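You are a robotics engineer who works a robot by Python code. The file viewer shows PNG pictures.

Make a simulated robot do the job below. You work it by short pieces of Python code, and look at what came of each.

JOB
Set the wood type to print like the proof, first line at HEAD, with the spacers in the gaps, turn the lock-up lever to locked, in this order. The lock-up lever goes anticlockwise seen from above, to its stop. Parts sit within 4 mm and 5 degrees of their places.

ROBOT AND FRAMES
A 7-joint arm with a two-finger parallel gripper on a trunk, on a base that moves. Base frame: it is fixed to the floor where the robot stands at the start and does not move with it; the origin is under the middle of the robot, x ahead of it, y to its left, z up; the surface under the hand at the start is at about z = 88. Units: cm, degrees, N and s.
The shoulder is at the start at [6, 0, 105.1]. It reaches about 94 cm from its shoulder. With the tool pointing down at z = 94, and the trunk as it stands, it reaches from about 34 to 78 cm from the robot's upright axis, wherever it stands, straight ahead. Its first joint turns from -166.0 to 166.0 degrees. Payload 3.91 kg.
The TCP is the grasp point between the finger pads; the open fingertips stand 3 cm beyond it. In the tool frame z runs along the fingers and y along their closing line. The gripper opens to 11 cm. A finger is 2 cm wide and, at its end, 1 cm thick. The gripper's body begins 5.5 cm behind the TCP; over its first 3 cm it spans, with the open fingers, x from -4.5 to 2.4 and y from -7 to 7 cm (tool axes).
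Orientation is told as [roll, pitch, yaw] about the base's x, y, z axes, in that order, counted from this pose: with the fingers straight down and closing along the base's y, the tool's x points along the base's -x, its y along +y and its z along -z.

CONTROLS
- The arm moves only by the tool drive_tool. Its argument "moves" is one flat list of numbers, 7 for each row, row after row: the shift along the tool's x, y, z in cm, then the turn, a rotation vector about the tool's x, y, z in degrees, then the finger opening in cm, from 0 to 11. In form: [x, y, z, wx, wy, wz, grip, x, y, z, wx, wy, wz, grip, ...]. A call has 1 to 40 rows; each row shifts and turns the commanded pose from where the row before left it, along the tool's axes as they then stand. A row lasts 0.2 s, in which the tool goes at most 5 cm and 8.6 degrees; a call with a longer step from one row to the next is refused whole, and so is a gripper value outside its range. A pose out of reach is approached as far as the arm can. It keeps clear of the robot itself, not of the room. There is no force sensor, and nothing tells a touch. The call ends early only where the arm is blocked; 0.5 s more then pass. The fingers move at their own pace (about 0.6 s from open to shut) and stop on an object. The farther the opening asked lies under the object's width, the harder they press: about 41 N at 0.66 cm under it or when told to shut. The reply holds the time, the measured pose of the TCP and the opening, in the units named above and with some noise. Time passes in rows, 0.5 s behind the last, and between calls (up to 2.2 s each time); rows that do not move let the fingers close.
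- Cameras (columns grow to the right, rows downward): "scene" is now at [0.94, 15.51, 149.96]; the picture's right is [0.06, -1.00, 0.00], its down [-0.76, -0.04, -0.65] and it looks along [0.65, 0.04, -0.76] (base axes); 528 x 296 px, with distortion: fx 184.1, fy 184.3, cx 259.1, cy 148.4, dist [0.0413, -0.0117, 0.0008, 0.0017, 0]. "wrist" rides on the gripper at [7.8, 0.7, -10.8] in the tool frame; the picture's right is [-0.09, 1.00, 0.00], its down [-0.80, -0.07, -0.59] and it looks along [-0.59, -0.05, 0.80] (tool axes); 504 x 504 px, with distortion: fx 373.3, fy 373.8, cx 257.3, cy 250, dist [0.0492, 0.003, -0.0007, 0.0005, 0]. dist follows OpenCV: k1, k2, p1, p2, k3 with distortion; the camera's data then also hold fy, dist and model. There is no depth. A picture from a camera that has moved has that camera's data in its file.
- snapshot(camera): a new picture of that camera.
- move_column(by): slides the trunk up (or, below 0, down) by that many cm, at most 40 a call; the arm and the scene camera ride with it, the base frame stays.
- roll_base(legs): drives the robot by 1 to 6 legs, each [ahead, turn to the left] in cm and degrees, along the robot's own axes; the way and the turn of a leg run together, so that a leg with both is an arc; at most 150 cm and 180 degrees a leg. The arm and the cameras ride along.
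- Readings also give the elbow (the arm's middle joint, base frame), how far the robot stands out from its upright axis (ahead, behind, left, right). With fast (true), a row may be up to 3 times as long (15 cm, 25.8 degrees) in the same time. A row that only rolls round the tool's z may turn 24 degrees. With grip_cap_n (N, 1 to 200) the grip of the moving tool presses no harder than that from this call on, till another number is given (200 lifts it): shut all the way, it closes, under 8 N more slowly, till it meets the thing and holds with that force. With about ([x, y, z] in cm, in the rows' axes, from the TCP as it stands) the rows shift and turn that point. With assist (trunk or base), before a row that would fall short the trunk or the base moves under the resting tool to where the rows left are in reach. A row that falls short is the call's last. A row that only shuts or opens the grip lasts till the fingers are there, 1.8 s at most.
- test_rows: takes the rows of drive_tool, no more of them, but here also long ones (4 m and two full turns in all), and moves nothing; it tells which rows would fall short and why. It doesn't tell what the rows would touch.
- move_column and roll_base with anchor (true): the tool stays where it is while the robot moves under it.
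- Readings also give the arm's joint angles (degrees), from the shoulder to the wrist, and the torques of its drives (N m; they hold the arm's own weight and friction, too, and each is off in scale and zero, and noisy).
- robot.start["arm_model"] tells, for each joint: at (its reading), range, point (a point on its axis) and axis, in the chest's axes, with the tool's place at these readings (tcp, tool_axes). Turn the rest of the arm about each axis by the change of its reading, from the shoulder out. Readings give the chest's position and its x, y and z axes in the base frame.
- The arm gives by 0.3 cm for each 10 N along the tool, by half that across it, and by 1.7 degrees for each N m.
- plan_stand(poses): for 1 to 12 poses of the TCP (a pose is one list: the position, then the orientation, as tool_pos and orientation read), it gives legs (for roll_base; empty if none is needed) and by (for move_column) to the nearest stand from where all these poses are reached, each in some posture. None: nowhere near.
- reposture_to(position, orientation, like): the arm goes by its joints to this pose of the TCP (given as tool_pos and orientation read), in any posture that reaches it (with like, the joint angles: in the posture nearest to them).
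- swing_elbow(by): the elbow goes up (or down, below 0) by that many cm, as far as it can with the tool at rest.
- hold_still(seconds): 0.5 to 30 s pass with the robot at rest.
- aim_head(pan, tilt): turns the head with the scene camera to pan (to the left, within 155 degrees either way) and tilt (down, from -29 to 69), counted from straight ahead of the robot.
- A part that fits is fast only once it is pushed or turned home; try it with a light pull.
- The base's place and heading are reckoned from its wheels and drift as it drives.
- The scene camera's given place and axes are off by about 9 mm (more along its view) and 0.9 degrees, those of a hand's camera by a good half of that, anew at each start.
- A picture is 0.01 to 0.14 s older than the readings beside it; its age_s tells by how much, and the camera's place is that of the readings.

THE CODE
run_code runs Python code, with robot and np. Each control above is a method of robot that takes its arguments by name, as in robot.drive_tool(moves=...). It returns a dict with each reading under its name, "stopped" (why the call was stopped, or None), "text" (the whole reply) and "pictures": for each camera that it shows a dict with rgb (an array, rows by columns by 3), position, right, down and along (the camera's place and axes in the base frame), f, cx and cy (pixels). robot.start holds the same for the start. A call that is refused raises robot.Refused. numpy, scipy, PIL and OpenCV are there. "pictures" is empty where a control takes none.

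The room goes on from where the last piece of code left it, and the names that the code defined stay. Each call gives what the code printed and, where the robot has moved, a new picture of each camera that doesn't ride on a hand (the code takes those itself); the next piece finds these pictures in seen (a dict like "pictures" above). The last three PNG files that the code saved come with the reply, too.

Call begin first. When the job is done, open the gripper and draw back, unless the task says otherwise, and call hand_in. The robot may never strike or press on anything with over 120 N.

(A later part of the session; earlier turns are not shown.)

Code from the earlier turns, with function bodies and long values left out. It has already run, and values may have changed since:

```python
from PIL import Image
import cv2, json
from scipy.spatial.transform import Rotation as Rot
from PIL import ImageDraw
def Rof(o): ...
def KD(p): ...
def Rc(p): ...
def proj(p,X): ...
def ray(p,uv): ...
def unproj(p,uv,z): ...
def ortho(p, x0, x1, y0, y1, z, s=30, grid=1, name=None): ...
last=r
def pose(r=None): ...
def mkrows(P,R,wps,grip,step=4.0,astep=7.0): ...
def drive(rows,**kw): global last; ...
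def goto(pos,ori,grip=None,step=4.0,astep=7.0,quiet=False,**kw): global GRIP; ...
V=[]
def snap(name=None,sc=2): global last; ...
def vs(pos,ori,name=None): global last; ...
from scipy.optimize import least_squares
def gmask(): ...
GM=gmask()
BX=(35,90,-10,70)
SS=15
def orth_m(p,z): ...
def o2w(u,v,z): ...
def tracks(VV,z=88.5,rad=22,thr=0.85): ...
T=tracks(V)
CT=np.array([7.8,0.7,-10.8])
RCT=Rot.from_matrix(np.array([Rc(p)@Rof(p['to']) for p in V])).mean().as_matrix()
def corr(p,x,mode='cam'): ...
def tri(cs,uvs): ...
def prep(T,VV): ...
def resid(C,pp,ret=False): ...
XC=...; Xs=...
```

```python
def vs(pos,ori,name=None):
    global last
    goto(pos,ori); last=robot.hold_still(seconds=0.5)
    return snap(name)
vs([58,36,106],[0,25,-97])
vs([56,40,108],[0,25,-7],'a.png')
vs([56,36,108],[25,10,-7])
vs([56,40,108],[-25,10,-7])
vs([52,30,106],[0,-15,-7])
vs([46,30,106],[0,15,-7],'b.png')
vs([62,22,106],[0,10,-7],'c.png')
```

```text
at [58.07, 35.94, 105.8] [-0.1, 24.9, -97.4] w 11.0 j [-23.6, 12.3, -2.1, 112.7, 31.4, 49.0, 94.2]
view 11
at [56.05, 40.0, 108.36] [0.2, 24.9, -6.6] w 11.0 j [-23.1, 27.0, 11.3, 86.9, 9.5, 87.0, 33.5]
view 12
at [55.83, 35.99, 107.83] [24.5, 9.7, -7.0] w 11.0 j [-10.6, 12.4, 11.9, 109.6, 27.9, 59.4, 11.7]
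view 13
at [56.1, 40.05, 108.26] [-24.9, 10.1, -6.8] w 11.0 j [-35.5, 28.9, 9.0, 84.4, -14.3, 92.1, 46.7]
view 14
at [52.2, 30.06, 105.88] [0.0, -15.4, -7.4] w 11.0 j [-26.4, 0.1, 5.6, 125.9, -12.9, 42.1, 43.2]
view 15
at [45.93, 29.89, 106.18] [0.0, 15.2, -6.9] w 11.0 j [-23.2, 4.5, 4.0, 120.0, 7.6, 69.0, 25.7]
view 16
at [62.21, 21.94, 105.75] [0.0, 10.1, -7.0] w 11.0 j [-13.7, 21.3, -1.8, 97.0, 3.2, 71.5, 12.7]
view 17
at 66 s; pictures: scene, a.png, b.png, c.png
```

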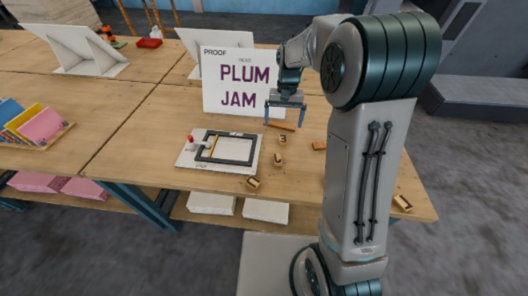

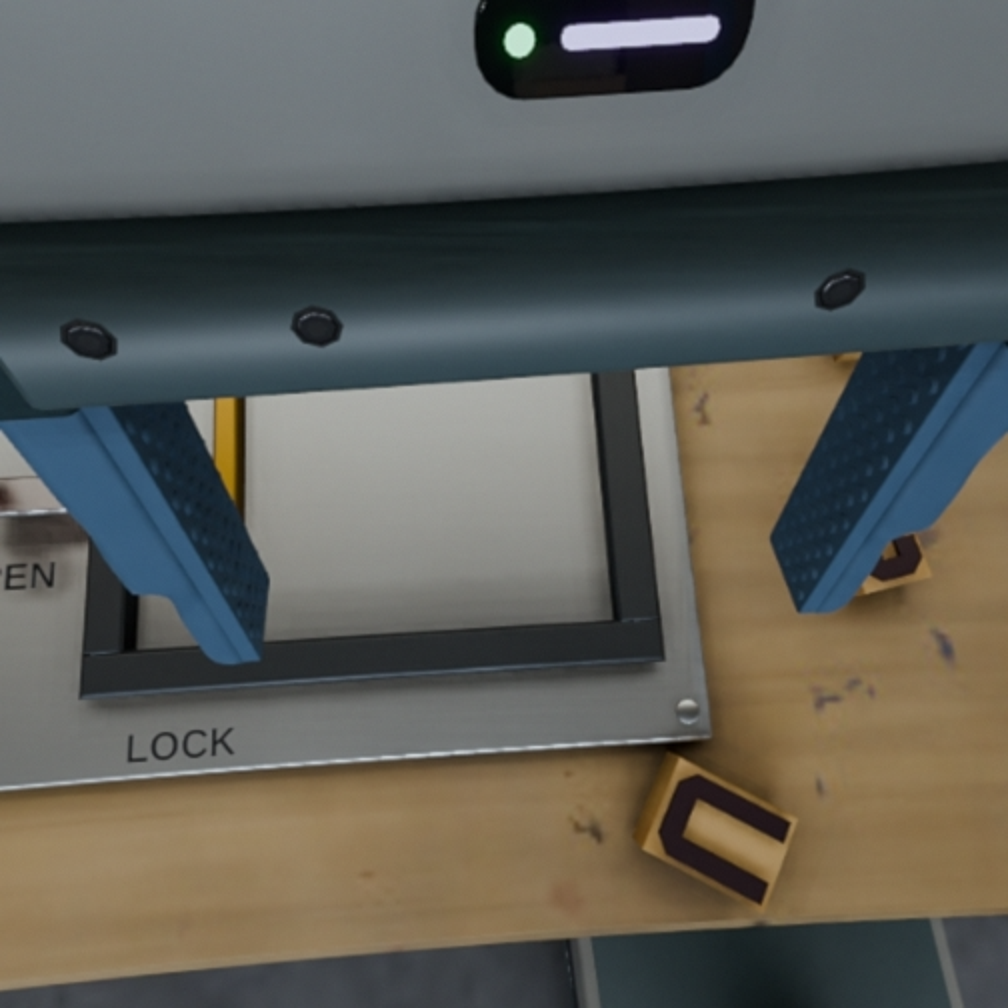

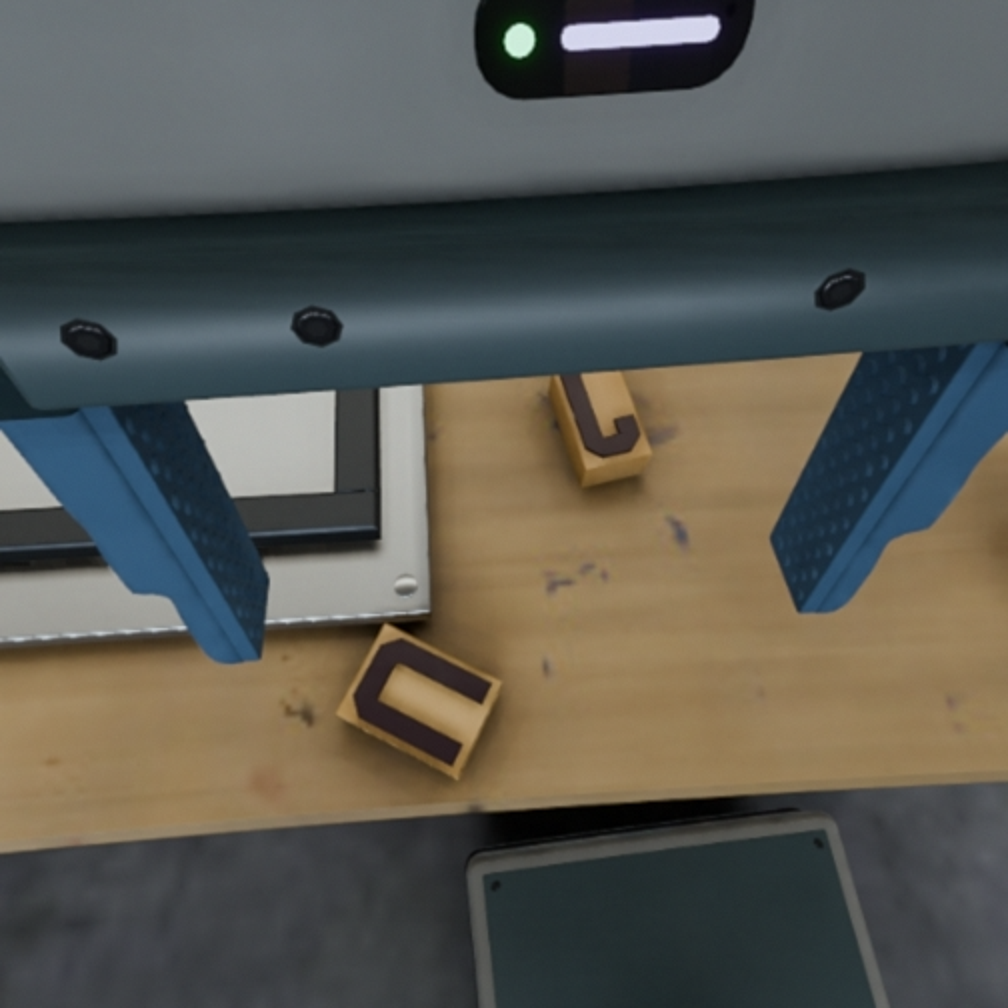

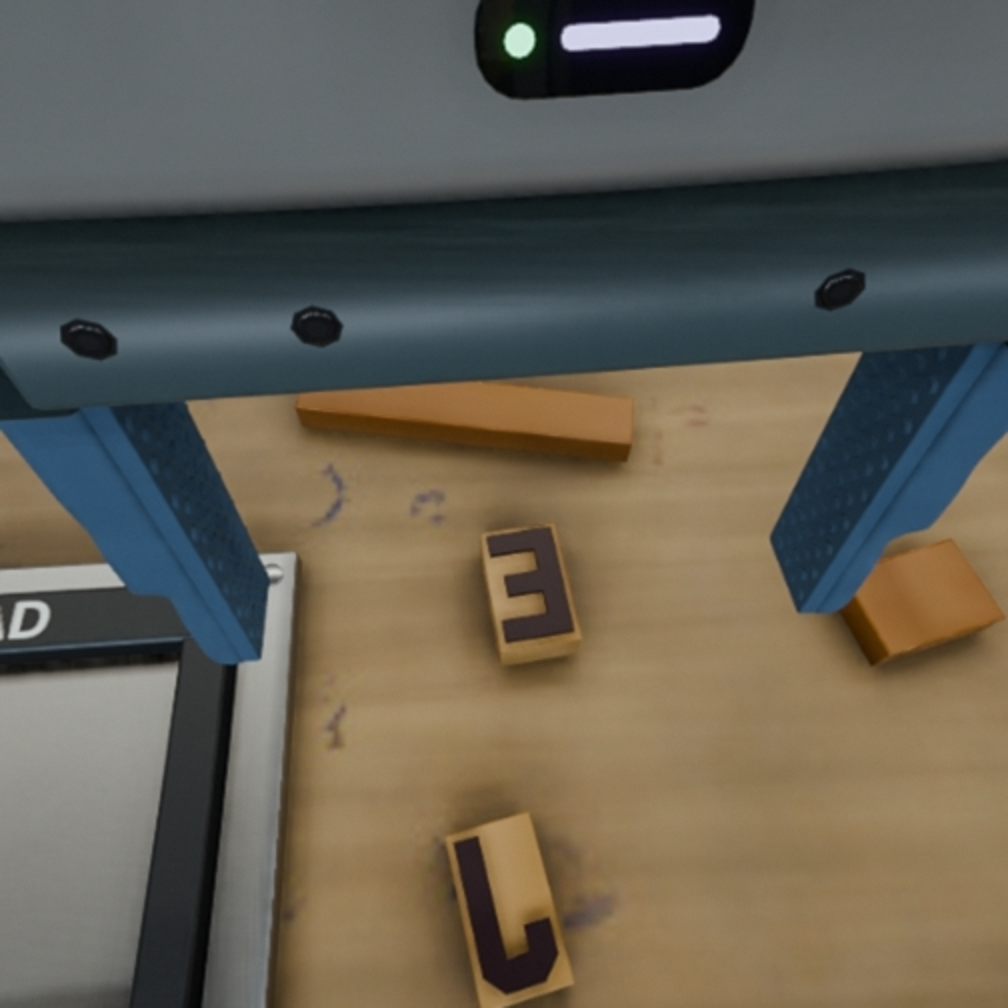

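```python
vs([58,4,106],[0,10,-7])
vs([68,-12,106],[0,0,-20],'a.png')
vs([64,-22,106],[0,0,-30],'b.png')
vs([47,-10,108],[0,10,-7])
vs([39,-15,106],[0,10,-7],'c.png')
```

```text
at [58.05, 4.07, 106.05] [0.0, 9.7, -7.0] w 11.0 j [2.2, 16.8, -8.6, 103.3, 1.1, 69.8, -9.2]
view 18
at [67.98, -12.0, 105.91] [0.1, 0.3, -20.1] w 11.0 j [14.9, 34.2, -12.5, 75.9, 7.4, 71.1, -12.6]
view 19
at [63.76, -22.08, 106.1] [0.1, 0.2, -30.0] w 11.0 j [24.3, 37.7, -15.1, 70.1, 9.7, 73.6, -14.2]
view 20
at [47.16, -9.66, 107.93] [-0.1, 9.6, -7.4] w 11.0 j [19.3, 9.9, -13.4, 109.5, -2.8, 69.0, -29.0]
view 21
at [38.96, -14.95, 106.25] [0.1, 10.2, -6.5] w 11.0 j [27.1, 8.1, -18.7, 115.4, -4.9, 64.3, -41.8]
view 22
at 75 s; pictures: scene, a.png, b.png, c.png
```

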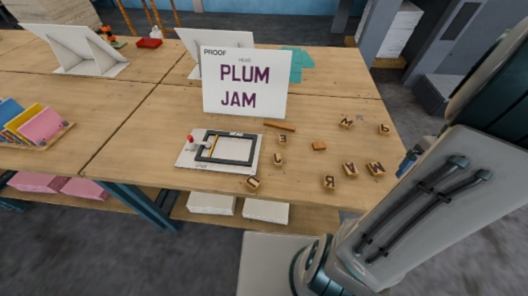

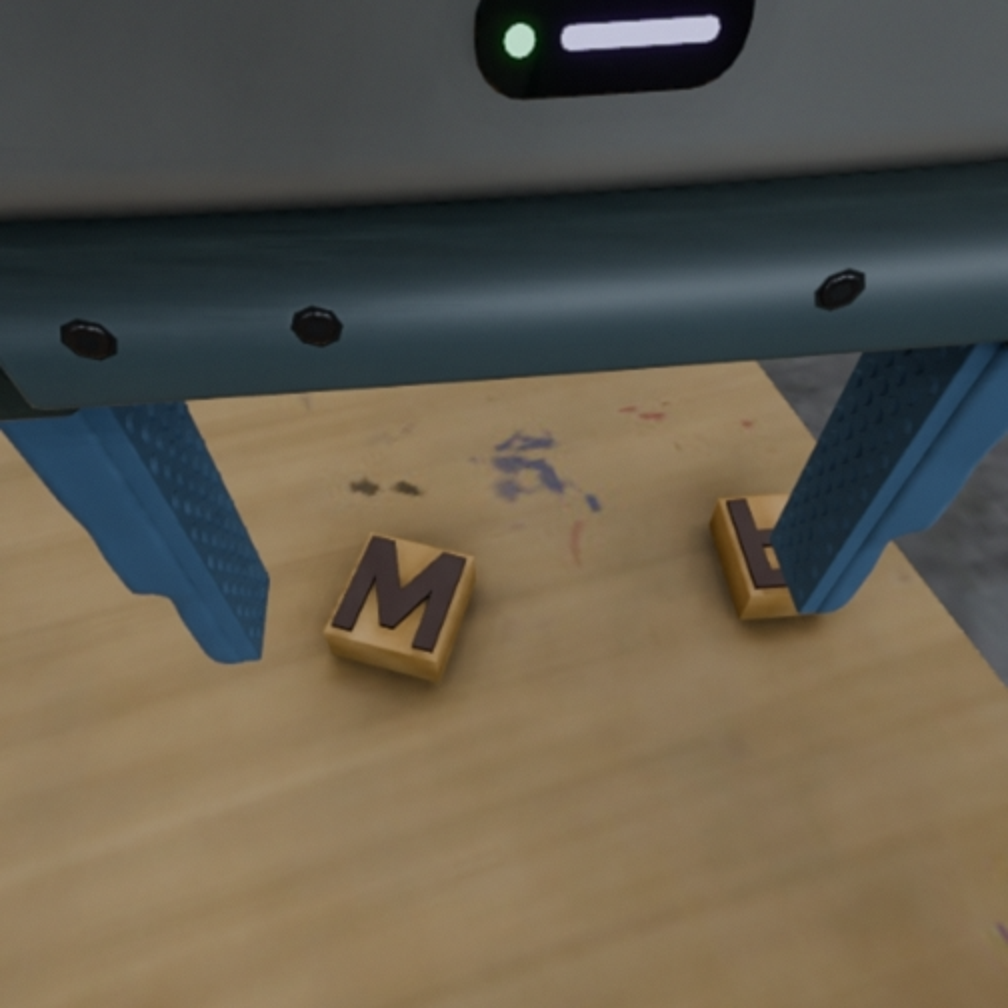

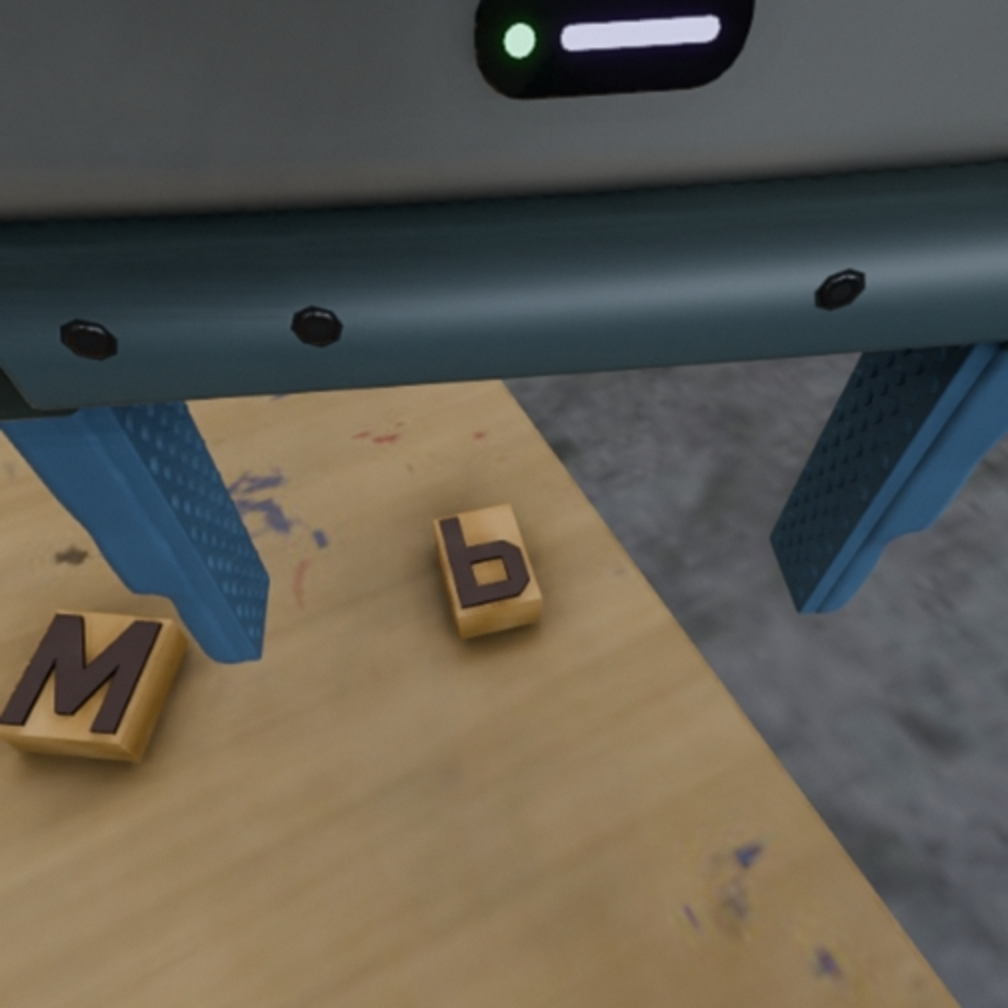

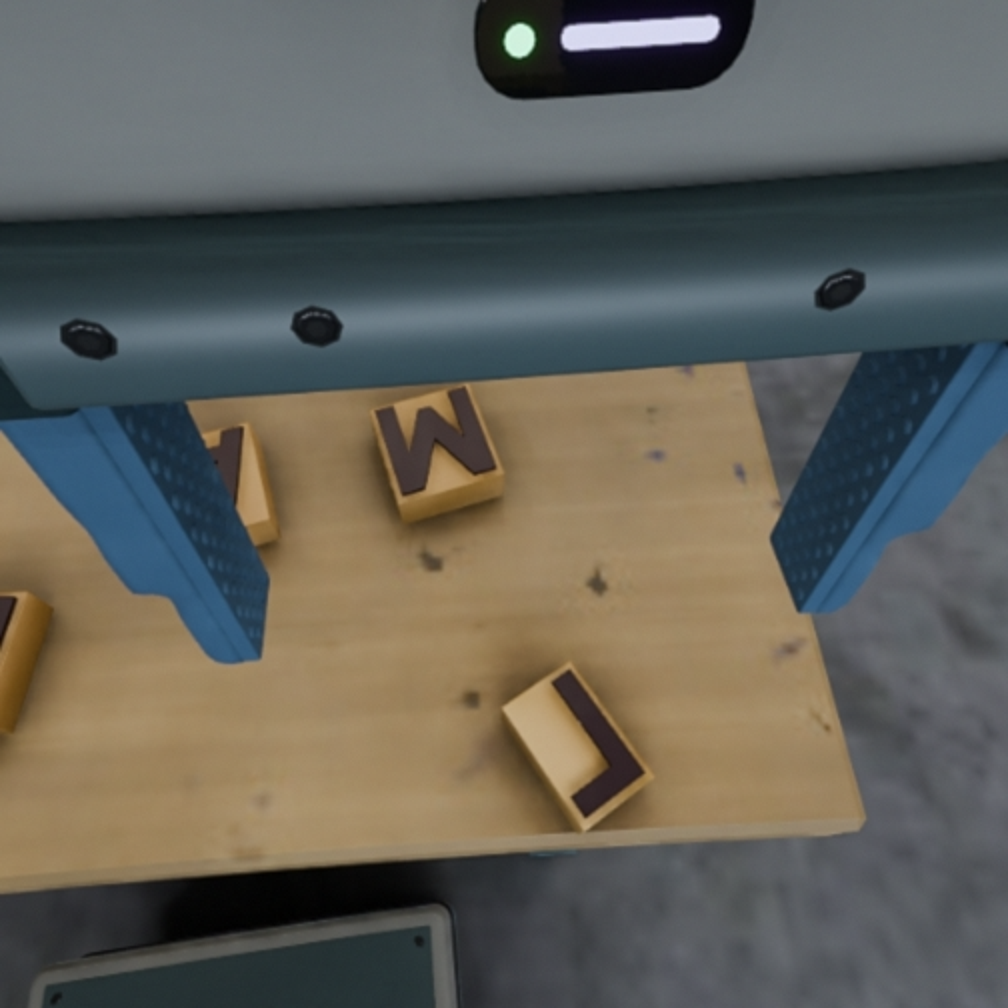

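```python
BX=(28,90,-40,70)
VC=[corr(p,XC) for p in V]
T=tracks(VC,z=89.5,rad=24); print(len(T),[sum(i in t for t in T) for i in range(len(V))])
for mode in('cam','tool'):
    TT=T
    for thr in (5,3,2.2,None):
        pp=prep(TT,V)
        s=least_squares(lambda x:resid([corr(p,x,mode) for p in V],pp),np.zeros(6),loss='soft_l1',f_scale=0.7)
        e,X=resid([corr(p,s.x,mode) for p in V],pp,True); en=np.linalg.norm(e,axis=1)
        print(mode,len(TT),np.round(s.x,3),np.median(en),np.sqrt(np.mean(en**2)))
        if thr: TT=[t for k,t in enumerate(TT) if en[pp[0]==k].max()<thr]
    print('cam in tool',CT+RCT.T@s.x[:3])
    if mode=='cam': XC=s.x; Xs=X; TG=TT
    else: XT=s.x
print(np.histogram(Xs[:,2],bins=np.arange(86.5,92.5,.2)))
F=[]
goto([45,-8,108],[0,0,-7])
for g in (11,6,2):
    GRIP=g; drive([[0,0,0,0,0,0,g]]*3); F.append(snap()); V.pop(); print(last['width'])
GRIP=11; drive([[0,0,0,0,0,0,11]]*2)
Image.fromarray(np.vstack([f['rgb'][::-1,::-1][240:350,80:450] for f in F])).resize((370*4,330*4),Image.BICUBIC).save('a.png')
```

```text
715 [101, 230, 305, 343, 202, 267, 255, 153, 276, 150, 229, 139, 175, 256, 250, 209, 129, 162, 28, 46, 49, 39, 19]
cam 715 [ 0.676 -0.152 -0.418  0.448 -0.355 -0.524] 0.7006230607291246 1.2208161721844653
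cam 700 [ 0.683 -0.163 -0.42   0.46  -0.348 -0.521] 0.6836320383358692 0.9323006823503035
cam 688 [ 0.683 -0.162 -0.42   0.459 -0.349 -0.523] 0.6762373075234265 0.8808466960487003
cam 665 [ 0.686 -0.16  -0.418  0.453 -0.346 -0.524] 0.6702839552019806 0.8534607443046548
cam in tool [  8.11525161   1.41628281 -11.04076016]
tool 715 [ 0.511 -0.098 -0.525  0.515 -0.684 -0.379] 0.7486842895495986 1.2842640696745014
tool 698 [ 0.52  -0.106 -0.522  0.523 -0.672 -0.378] 0.7342013094524455 0.9605159868211606
tool 680 [ 0.517 -0.109 -0.517  0.524 -0.679 -0.377] 0.7221521363626454 0.8916269419281495
tool 669 [ 0.517 -0.11  -0.516  0.525 -0.681 -0.376] 0.7166943588578647 0.8753695859871734
cam in tool [  8.14873544   1.24934252 -11.14875238]
(array([  0,   0,   0,   0,   0,   1, 105,  37,  28,   8,   5,  23,  55,
        22,  17,  16,  27, 114,  74,  85,  40,   5,   2,   0,   1,   0,
         0,   0,   0]), array([86.5, 86.7, 86.9, 87.1, 87.3, 87.5, 87.7, 87.9, 88.1, 88.3, 88.5,
       88.7, 88.9, 89.1, 89.3, 89.5, 89.7, 89.9, 90.1, 90.3, 90.5, 90.7,
       90.9, 91.1, 91.3, 91.5, 91.7, 91.9, 92.1, 92.3]))
at [45.06, -8.14, 107.73] [0.1, -0.3, -6.9] w 11.0 j [20.8, 1.8, -13.4, 119.2, 0.8, 58.7, -32.8]
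view 23
11.0
view 23
5.95
view 23
1.97
at 80 s; pictures: scene, a.png
```

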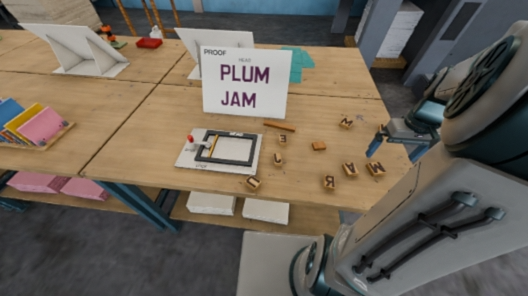

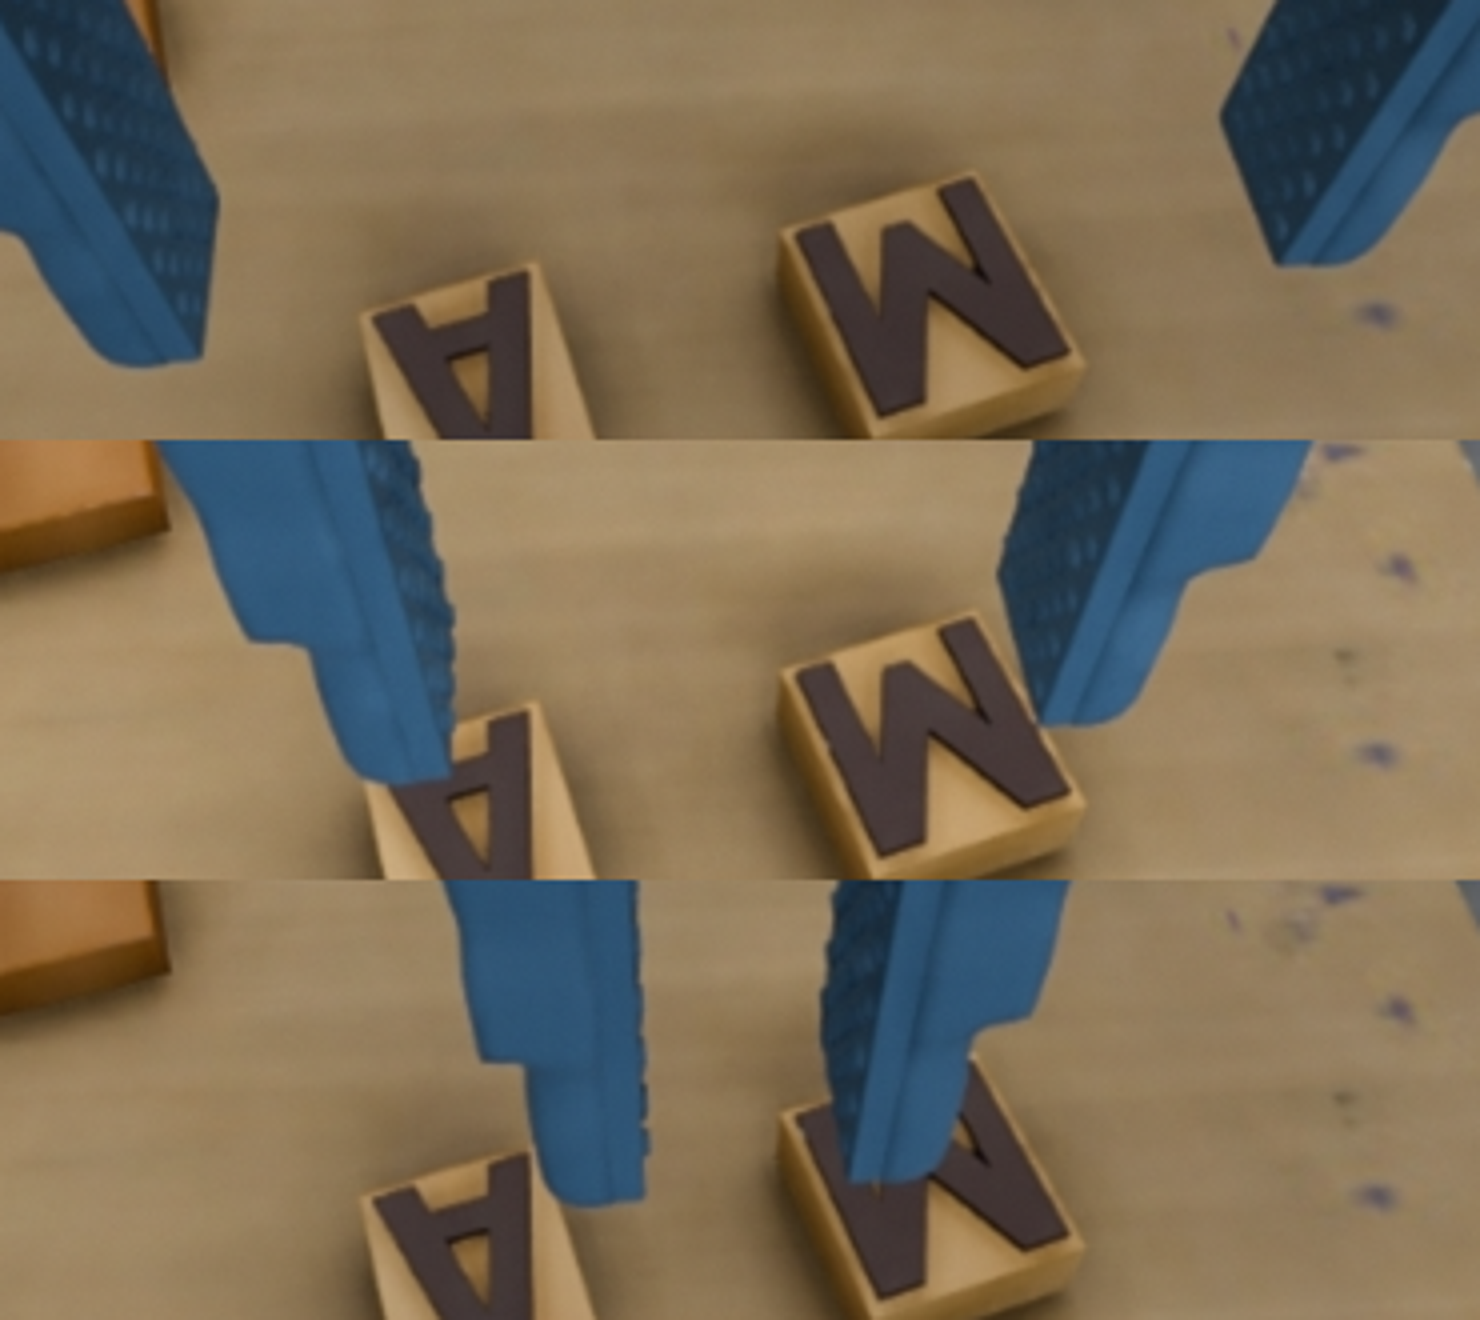

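```python
def toolcam(p,x,mode):
    q=dict(p); q['tp']=np.zeros(3); q['to']=np.zeros(3); 
    q['position']=CT+RCT.T@x[:3]; M=Rot.from_rotvec(x[3:6],degrees=True).as_matrix()@RCT
    q['right'],q['down'],q['along']=M; return q
def raw(u,v): return [503-(80+(u+.5)/4-.5),503-(240+(v+.5)/4-.5)]
for x in (XC,XT):
    tc=toolcam(V[0],x,0)
    for nm,pts in dict(near=[((203,358),5.5),((1279,266),-5.5),((451,337),2.975),((1040,284),-2.975),((646,318),.985),((850,303),-.985)],far=[((219,198),5.5),((1220,118),-5.5),((998,135),-2.975)]).items():
        cs=[]
        for uv,y in pts:
            c=dict(tc); c['position']=tc['position']-np.array([0,y,0]); cs.append(c)
        X=tri(cs,[raw(*uv) for uv,y in pts]); print(nm,X.round(3),[np.round(proj(c,X)[0]-raw(*uv),1).tolist() for c,(uv,y) in zip(cs,pts)])
print(np.mean([Rof(p['to']).T@(p['position']-p['tp']) for p in V],0))
VC=[corr(p,XC) for p in V]
a=ortho(VC[6],48,75,26,62,90.3,s=30,grid=2,name='a.png')
a=ortho(VC[4],48,75,26,62,90.3,s=30,grid=2,name='b.png')
```

```text
near [1.152 0.056 2.681] [[1.0, -0.4], [-0.6, 0.2], [-0.9, 0.2], [0.7, -0.3], [-1.5, -0.1], [1.4, 0.4]]
far [-0.743  0.04   2.744] [[-0.2, -0.4], [-0.4, 0.3], [0.6, 0.0]]
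near [ 1.154 -0.027  2.572] [[0.9, 0.1], [-0.8, -0.3], [-0.9, 0.5], [0.7, -0.6], [-1.4, -0.0], [1.5, 0.3]]
far [-0.742 -0.028  2.628] [[-0.1, 0.1], [-0.5, 0.0], [0.6, -0.1]]
[  7.72174384   0.74374878 -10.80586787]
at 80 s; pictures: a.png, b.png
```

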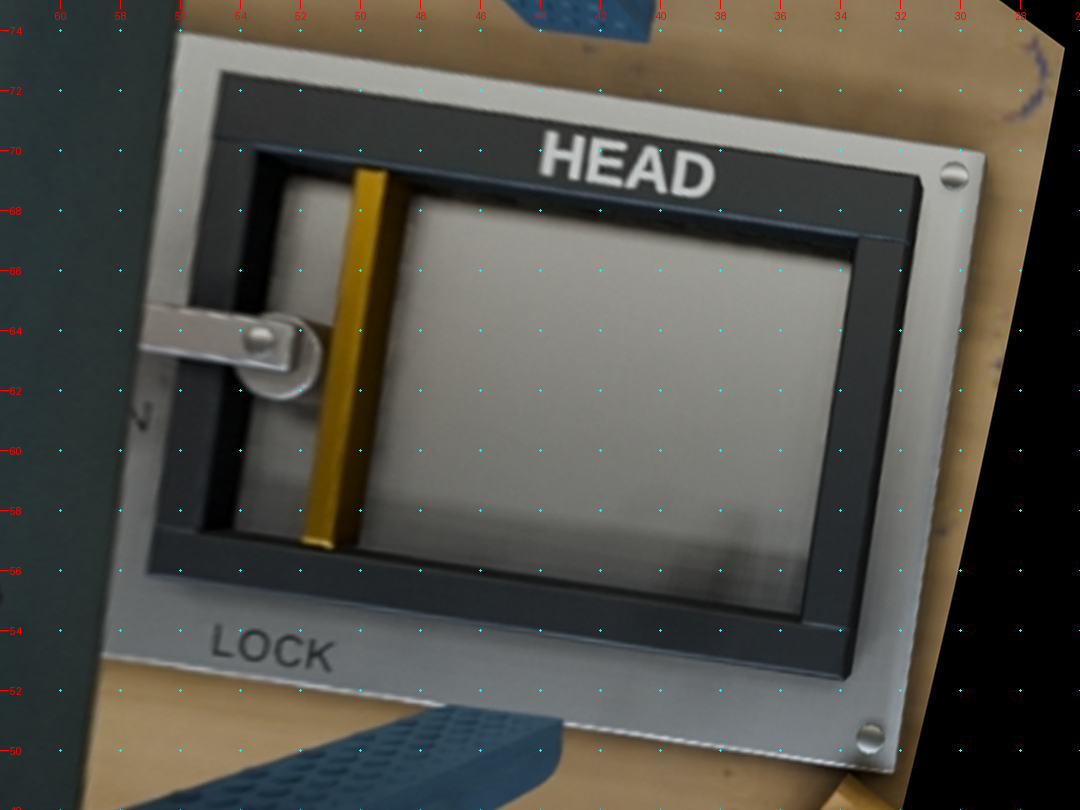

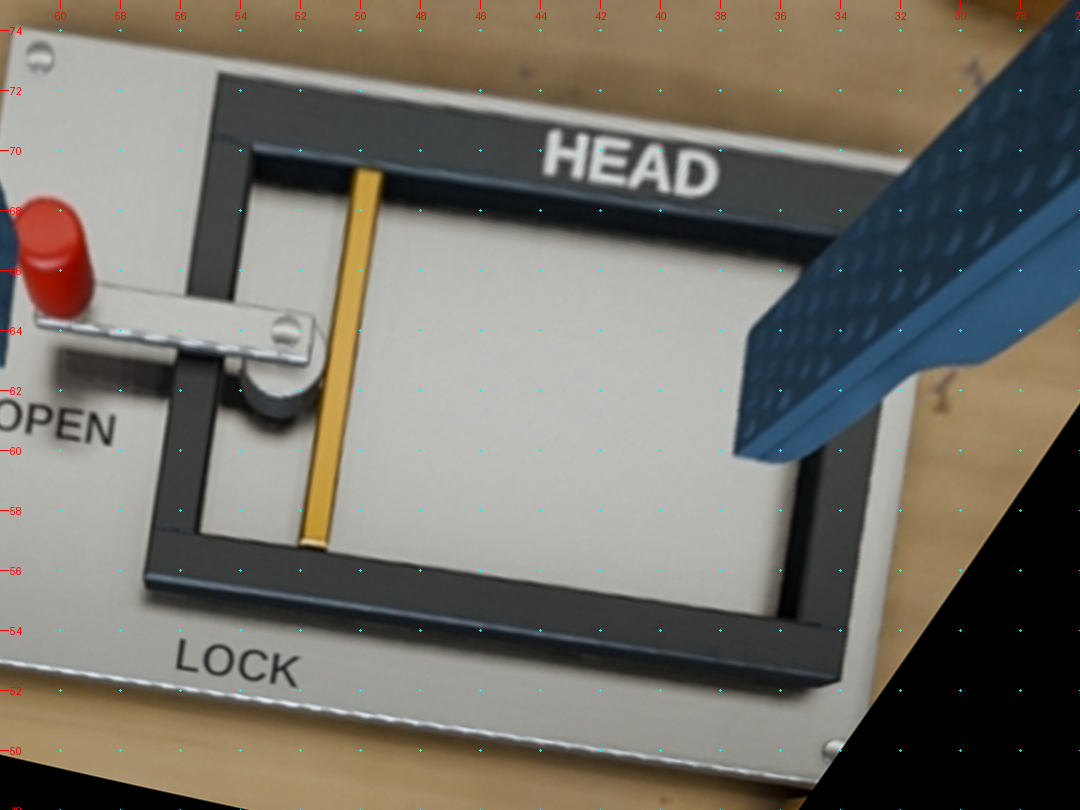

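```python
CT=np.mean([Rof(p['to']).T@(p['position']-p['tp']) for p in V],0); RCT=Rot.from_matrix(np.array([Rc(p)@Rof(p['to']) for p in V])).mean().as_matrix()
FP=[((203,358),1,5.5),((1279,266),1,-5.5),((451,337),1,2.975),((1040,284),1,-2.975),((646,318),1,.985),((850,303),1,-.985),((219,198),-1,5.5),((1220,118),-1,-5.5),((998,135),-1,-2.975)]
pp=prep(TG,V); n=len(V)
def cams(z): return [corr(corr(p,z[:6]),z[9+6*i:15+6*i]) for i,p in enumerate(V)]
def fun(z):
    e=resid(cams(z),pp)/0.5*0.4
    tc=toolcam(V[0],z[:6],0)
    f=np.array([proj(tc,[sx*(1+z[7]),y+np.sign(y)*z[6],3+z[8]])[0]-raw(*uv) for uv,sx,y in FP]).ravel()/0.4
    pr=(z[9:].reshape(-1,6)/np.array([.06,.06,.06,.08,.08,.08])).ravel()
    return np.r_[e,f,pr,z[7]/.05,z[8]/.08]
s=least_squares(fun,np.r_[XC,np.zeros(3+6*n)],loss='soft_l1',f_scale=1.5,max_nfev=15)
Z=s.x; XC=Z[:6].copy(); print(Z[:9].round(3)); print(Z[9:].reshape(-1,6).std(0).round(3))
VC=cams(Z); e,X=resid(VC,pp,True); print(np.median(np.linalg.norm(e,axis=1)))
print(CT+RCT.T@XC[:3])
m=X[:,2]<88.2; A=np.c_[np.ones(m.sum()),X[m,0]-60,X[m,1]-20]
print('table',least_squares(lambda c:A@c-X[m,2],[88,0,0],loss='soft_l1',f_scale=.03).x)
print(np.histogram(X[:,2],bins=np.arange(87.3,91,.1)))
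def lortho(p,c,ang,z,hu=4,hv=4,s=40):
    # up = heading ang, left = ang+90
    a=np.radians(ang); U=np.array([np.cos(a),np.sin(a),0]); L=np.array([-np.sin(a),np.cos(a),0])
    W=int(2*hv*s);H=int(2*hu*s)
    vv,uu=np.meshgrid(hv-(np.arange(W)+.5)/s,hu-(np.arange(H)+.5)/s)
    P=np.array([c[0],c[1],z])+uu.reshape(-1,1)*U+vv.reshape(-1,1)*L
    uv=proj(p,P).astype(np.float32).reshape(H,W,2)
    return cv2.remap(np.ascontiguousarray(p['rgb']),uv[...,0],uv[...,1],cv2.INTER_CUBIC)
def best(c,k=3,VV=None):
    o=[]
    for i,p in enumerate(VV or VC):
        uv=proj(p,[[c[0]+a,c[1]+b,90] for a in(-2.3,2.3) for b in(-2.3,2.3)])
        if (uv<0).any() or (uv>503).any() or not GM[uv[:,1].astype(int),uv[:,0].astype(int)].all(): continue
        o.append((np.linalg.norm(p['position']-[c[0],c[1],90]),i))
    return [i for d,i in sorted(o)[:k]]
G=dict(P=(70.5,-26.5),M2=(76,-11),M1=(50.5,-14),A=(50.5,-5),L=(37,-18),U=(46,32),J=(56.5,23),S=(62.5,4),B=(76,20))
tiles=[]
for k,c in G.items():
    b=best(c,8); print(k,b)
    tiles.append(lortho(VC[b[0]] if b else VC[1],c,0,90.1,5,5,40))
Image.fromarray(np.vstack([np.hstack(tiles[i:i+3]) for i in(0,3,6)])).save('a.png')
```

```text
[ 0.583 -0.173 -0.423  0.461 -0.464 -0.481  0.083 -0.052 -0.036]
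[0.039 0.035 0.052 0.031 0.032 0.038]
0.15002120761828472
[  8.05956749   1.35936008 -11.04258422]
table [ 8.78939103e+01 -2.58945199e-04 -1.31392706e-03]
(array([  0,   0,   0,   0,   2, 119,  36,   8,   7,   4,   2,   1,   2,
         3,   1,   2,  20,  66,   5,   4,   7,   7,   8,   6,   9,  23,
        49,  66,  55,  31,   7,  62,  37,   3,   2,   5,   3]), array([87.3, 87.4, 87.5, 87.6, 87.7, 87.8, 87.9, 88. , 88.1, 88.2, 88.3,
       88.4, 88.5, 88.6, 88.7, 88.8, 88.9, 89. , 89.1, 89.2, 89.3, 89.4,
       89.5, 89.6, 89.7, 89.8, 89.9, 90. , 90.1, 90.2, 90.3, 90.4, 90.5,
       90.6, 90.7, 90.8, 90.9, 91. ]))
P [20]
M2 [19, 20, 0]
M1 [21, 22, 0]
A [18, 21]
L [22]
U [16, 10, 12, 8]
J [17, 15, 10, 1, 14, 8]
S [18, 0]
B [15, 1]
at 80 s; pictures: a.png
```

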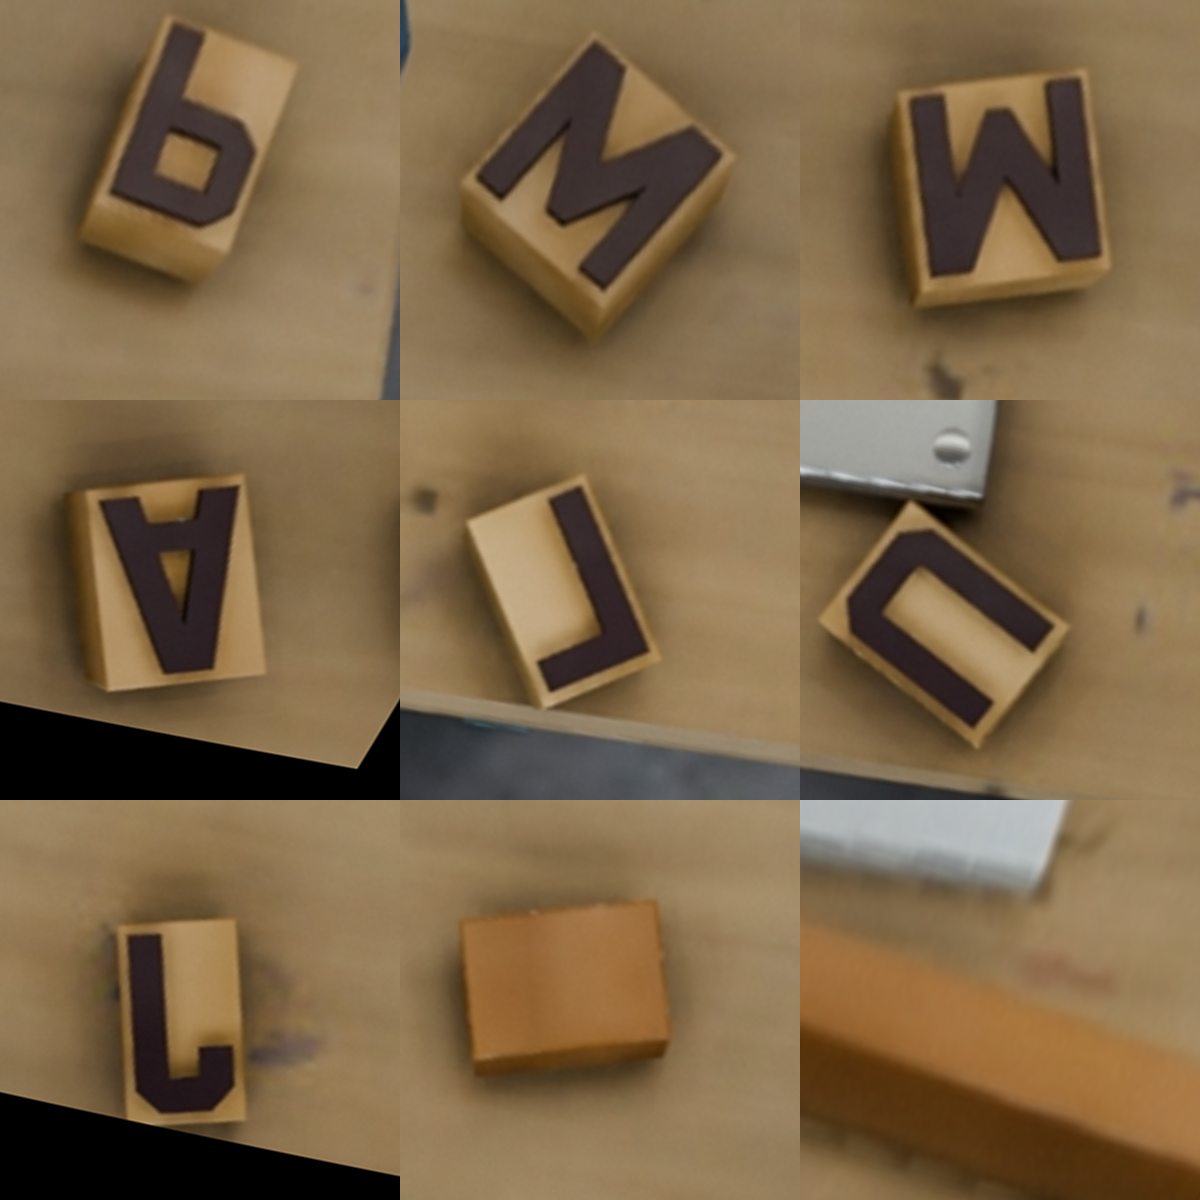

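```python
from scipy.ndimage import map_coordinates, gaussian_filter
def UV(ang):
    a=np.radians(ang); return np.array([np.cos(a),np.sin(a),0]),np.array([-np.sin(a),np.cos(a),0])
EZ=np.array([0,0,1.])
def fmask(p):
    if 'mask' in p: return p['mask']
    rgb=p['rgb'].astype(int)
    blue=((rgb[...,2]-rgb[...,0])>22).astype(np.uint8)
    blue=cv2.morphologyEx(blue,cv2.MORPH_OPEN,np.ones((5,5)))
    m=(cv2.dilate(blue,np.ones((9,9)))==0)
    yy,xx=np.mgrid[:504,:504]; m&=(503-yy)>(212-(503-xx)*0.064)
    if p['w']>10.5: m&=GM>0
    p['mask']=m; return m
def edgefit(model,x0,CC,rad=(4,3,2),nper=14,minmag=3,prior=None,show=None,gray=False):
    x=np.array(x0,float)
    ims=[gaussian_filter(c['rgb'].astype(float),(0.6,0.6,0)) for c in CC]
    for rd in rad:
        obs=[]
        for ci,c in enumerate(CC):
            m=fmask(c); segs=model(x,c['position'],None)
            for si,(key,A,B) in enumerate(segs):
                t=np.linspace(.1,.9,nper); P=A+(B-A)*t[:,None]
                uv=proj(c,P); d=proj(c,P+(B-A)*.01)-uv; d/=np.linalg.norm(d,axis=1)[:,None]+1e-9; nr=np.c_[-d[:,1],d[:,0]]
                ks=np.arange(-rd,rd+.01,.25)
                for j in range(nper):
                    if (uv[j]<6).any() or (uv[j]>497).any() or not m[int(uv[j,1]),int(uv[j,0])]: continue
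                    def prof(o):
                        q=uv[j]+(ks[:,None]+o)*nr[j]
                        return sum(np.stack([map_coordinates(ims[ci][...,k],[q[:,1]+w*d[j,1],q[:,0]+w*d[j,0]],order=1) for k in range(3)],1) for w in(-1.2,0,1.2))/3
                    g=np.linalg.norm(prof(.6)-prof(-.6),axis=1); b=g.argmax()
                    if b in(0,len(ks)-1) or g[b]<minmag: continue
                    o=ks[b]+.25*.5*(g[b-1]-g[b+1])/(g[b-1]-2*g[b]+g[b+1]-1e-9)
                    obs.append((ci,si,t[j],*(uv[j]+o*nr[j]),*nr[j]))
        obs=np.array(obs); xr=x.copy()
        def f(y):
            out=[]
            for ci,c in enumerate(CC):
                o=obs[obs[:,0]==ci]
                if not len(o): continue
                segs=model(y,c['position'],xr); A=np.array([s_[1] for s_ in segs])[o[:,1].astype(int)];B=np.array([s_[2] for s_ in segs])[o[:,1].astype(int)]
                out.append(((proj(c,A+(B-A)*o[:,2:3])-o[:,3:5])*o[:,5:7]).sum(1))
            if prior is not None: out.append((y-np.array(x0))/np.array(prior)*0.5)
            return np.concatenate(out)
        s=least_squares(f,x,loss='soft_l1',f_scale=.4); x=s.x
    return x,np.median(np.abs(s.fun)),len(obs)
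def chase(x,cam,xr):
    xr=x if xr is None else xr
    def fr(x):
        U,L=UV(x[2]); return np.array([x[0],x[1],0]),U,L
    O,U,L=fr(x); Or,Ur,Lr=fr(xr); D,W,zb,zt,zy,Wo=x[3:9]
    cu,cv=(cam-Or)@Ur,(cam-Or)@Lr
    P=lambda u,v,z:O+u*U+v*L+z*EZ
    S=[]
    z=zb if cu<0 else zt; S.append(('head',P(0,0,z),P(0,W,z)))
    z=zb if cu>-xr[3] else zt; S.append(('foot',P(-D,0,z),P(-D,W,z)))
    z=zb if cv>0 else zt; S.append(('right',P(0,0,z),P(-D,0,z)))
    z=zb if cv<xr[4] else zy; S.append(('bar',P(0,W,z),P(-D,W,z)))
    return S
U0,L0=UV(-8)
x,e,n_=edgefit(chase,[67.1,33.45,-8,12.75,15.8,89.0,90.45,90.4,1],[VC[i] for i in range(2,18)],rad=(5,3,2,2),minmag=12,prior=[1,1,2,1,1,1,1,1,1])
print(x.round(3),e,n_); CH=x.copy()
def overlay(c,segs,box=None,sc=4,col=(0,255,0)):
    im=cv2.resize(c['rgb'],None,fx=sc,fy=sc,interpolation=cv2.INTER_CUBIC); al=[]
    for k,A,B in segs:
        uv=(proj(c,A+(B-A)*np.linspace(0,1,12)[:,None])+.5)*sc-.5; al.append(uv)
        cv2.polylines(im,[np.round(uv*16).astype(np.int32)],False,col,1,cv2.LINE_AA,4)
    al=np.vstack(al)
    if box:
        m=al.mean(0).astype(int); im=np.pad(im,((box,box),(box,box),(0,0)))
        m=np.clip(m,0,504*sc); im=im[m[1]+box//2:m[1]+box//2+box,m[0]+box//2:m[0]+box//2+box]
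    return im[::-1,::-1]
Image.fromarray(np.vstack([np.hstack([overlay(VC[i],chase(x,VC[i]['position'],None),700,3) for i in r_]) for r_ in((2,6),(9,4))])).save('a.png')
```

```text
[66.618 33.613 -8.361 12.426 15.79  89.131 90.267 90.319  1.   ] 0.15848193491115306 661
at 80 s; pictures: a.png
```

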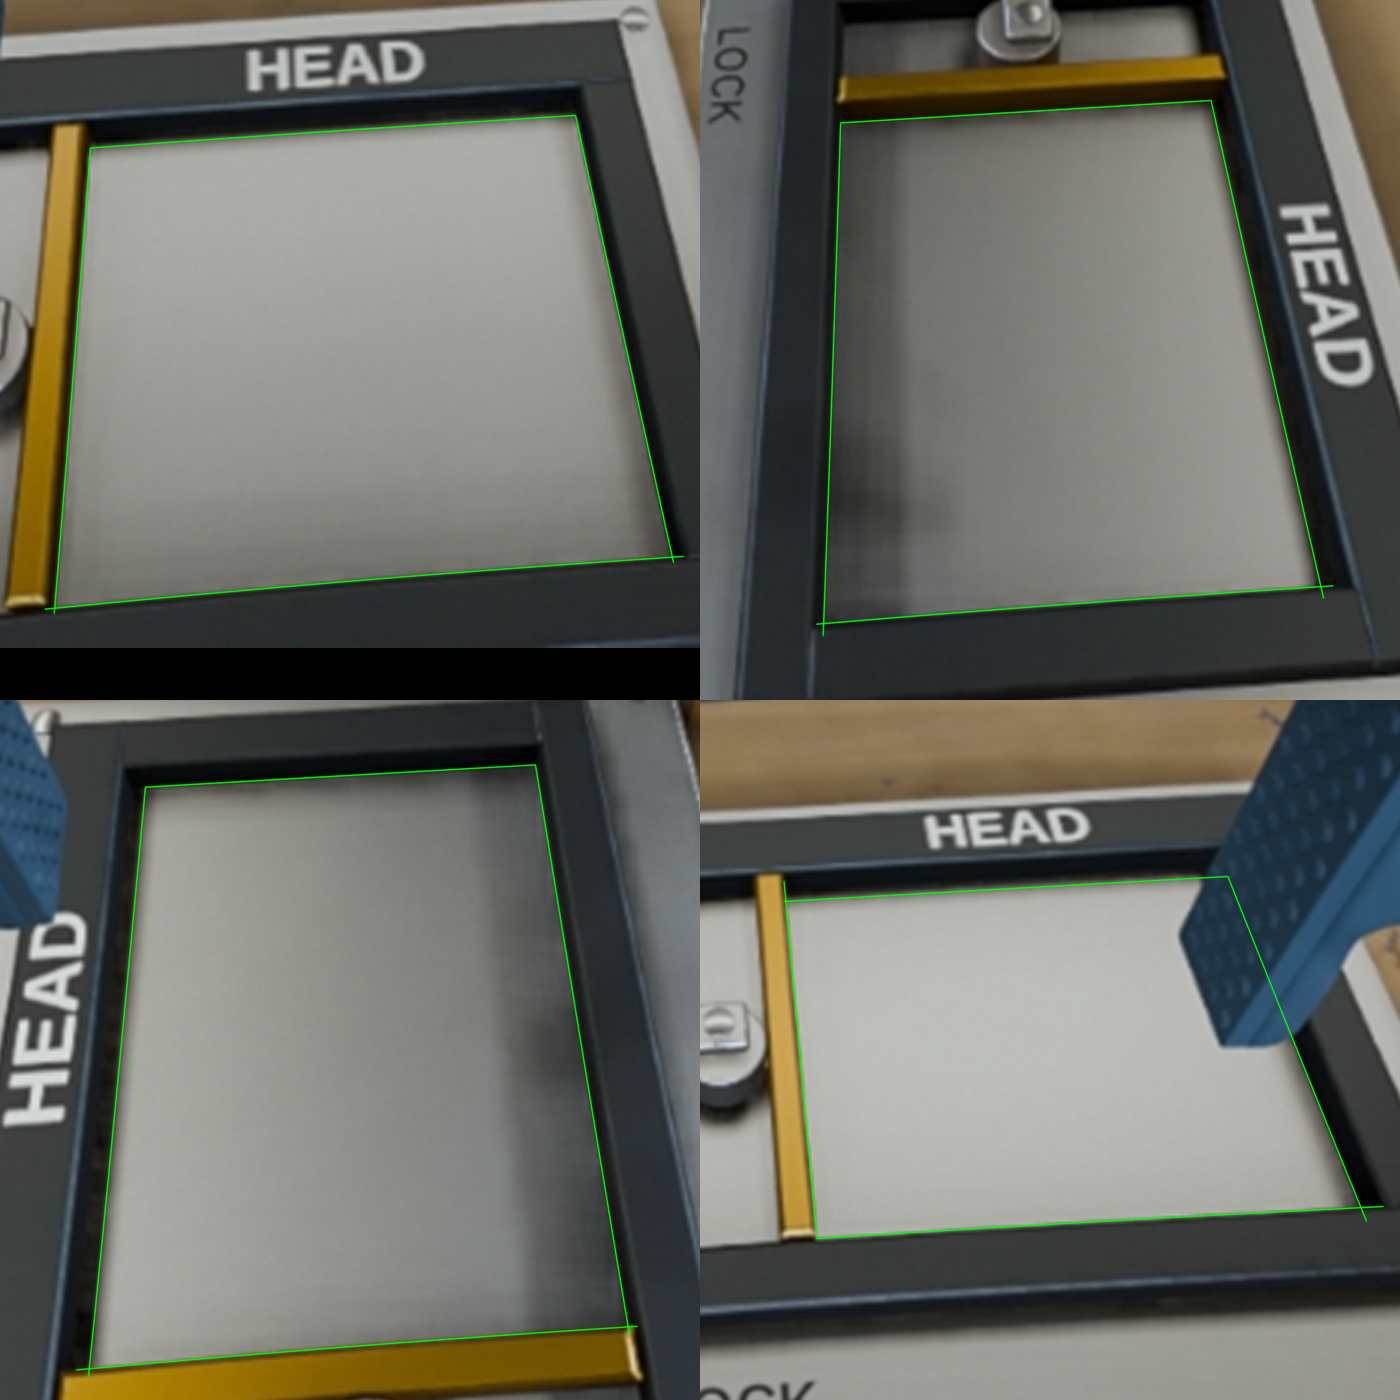

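```python
O=np.array([CH[0],CH[1],0]); ANG=CH[2]; U,L=UV(ANG)
def cw(u,v,z=0): return O+u*U+v*L+z*EZ
def wc(P): P=np.array(P,float); return np.array([(P[:2]-O[:2])@U[:2],(P[:2]-O[:2])@L[:2]]+list(P[2:]))
def cortho(p,z,u0=-15,u1=3,v0=-3,v1=21,s=45,grid=1):
    c=cw((u0+u1)/2,(v0+v1)/2)
    I=Image.fromarray(lortho(p,c,ANG,z,(u1-u0)/2,(v1-v0)/2,s)); d=ImageDraw.Draw(I)
    if grid:
        for u in np.arange(np.ceil(u0),u1,grid):
            d.text((2,(u1-u)*s-5),'%g'%u,fill=(255,0,0))
            for v in np.arange(np.ceil(v0),v1,grid):
                a,b=(v1-v)*s,(u1-u)*s; d.line([a-2,b,a+1,b],fill=(0,255,255)); d.line([a,b-2,a,b+1],fill=(0,255,255))
        for v in np.arange(np.ceil(v0),v1,grid): d.text(((v1-v)*s-4,2),'%g'%v,fill=(255,0,0))
    return np.array(I)
def gam(a,g=.6): return (255*(a/255.)**g).astype(np.uint8)
Image.fromarray(gam(cortho(VC[6],90.4,s=55))).save('a.png')
Image.fromarray(gam(cortho(VC[9],90.4,s=55))).save('b.png')
Image.fromarray(gam(cortho(VC[2],90.4,s=55))).save('c.png')
XL=np.array([wc(x_) for x_ in X])
for nm,m in dict(HEAD=(XL[:,0]>.3)&(XL[:,0]<2.5)&(XL[:,1]>3)&(XL[:,1]<12),LOCK=(XL[:,0]<-15)&(XL[:,0]>-18)&(XL[:,1]>15)&(XL[:,1]<24),OPEN=(XL[:,0]<-7.5)&(XL[:,0]>-11)&(XL[:,1]>22)).items(): print(nm,m.sum(),np.percentile(XL[m,2],[20,50,80]))
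```

```text
HEAD 88 [90.48630161 90.49617099 90.50149971]
LOCK 32 [89.04498347 89.0529221  89.05751591]
OPEN 15 [89.01609805 89.02086155 89.02535576]
at 80 s; pictures: a.png, b.png, c.png
```

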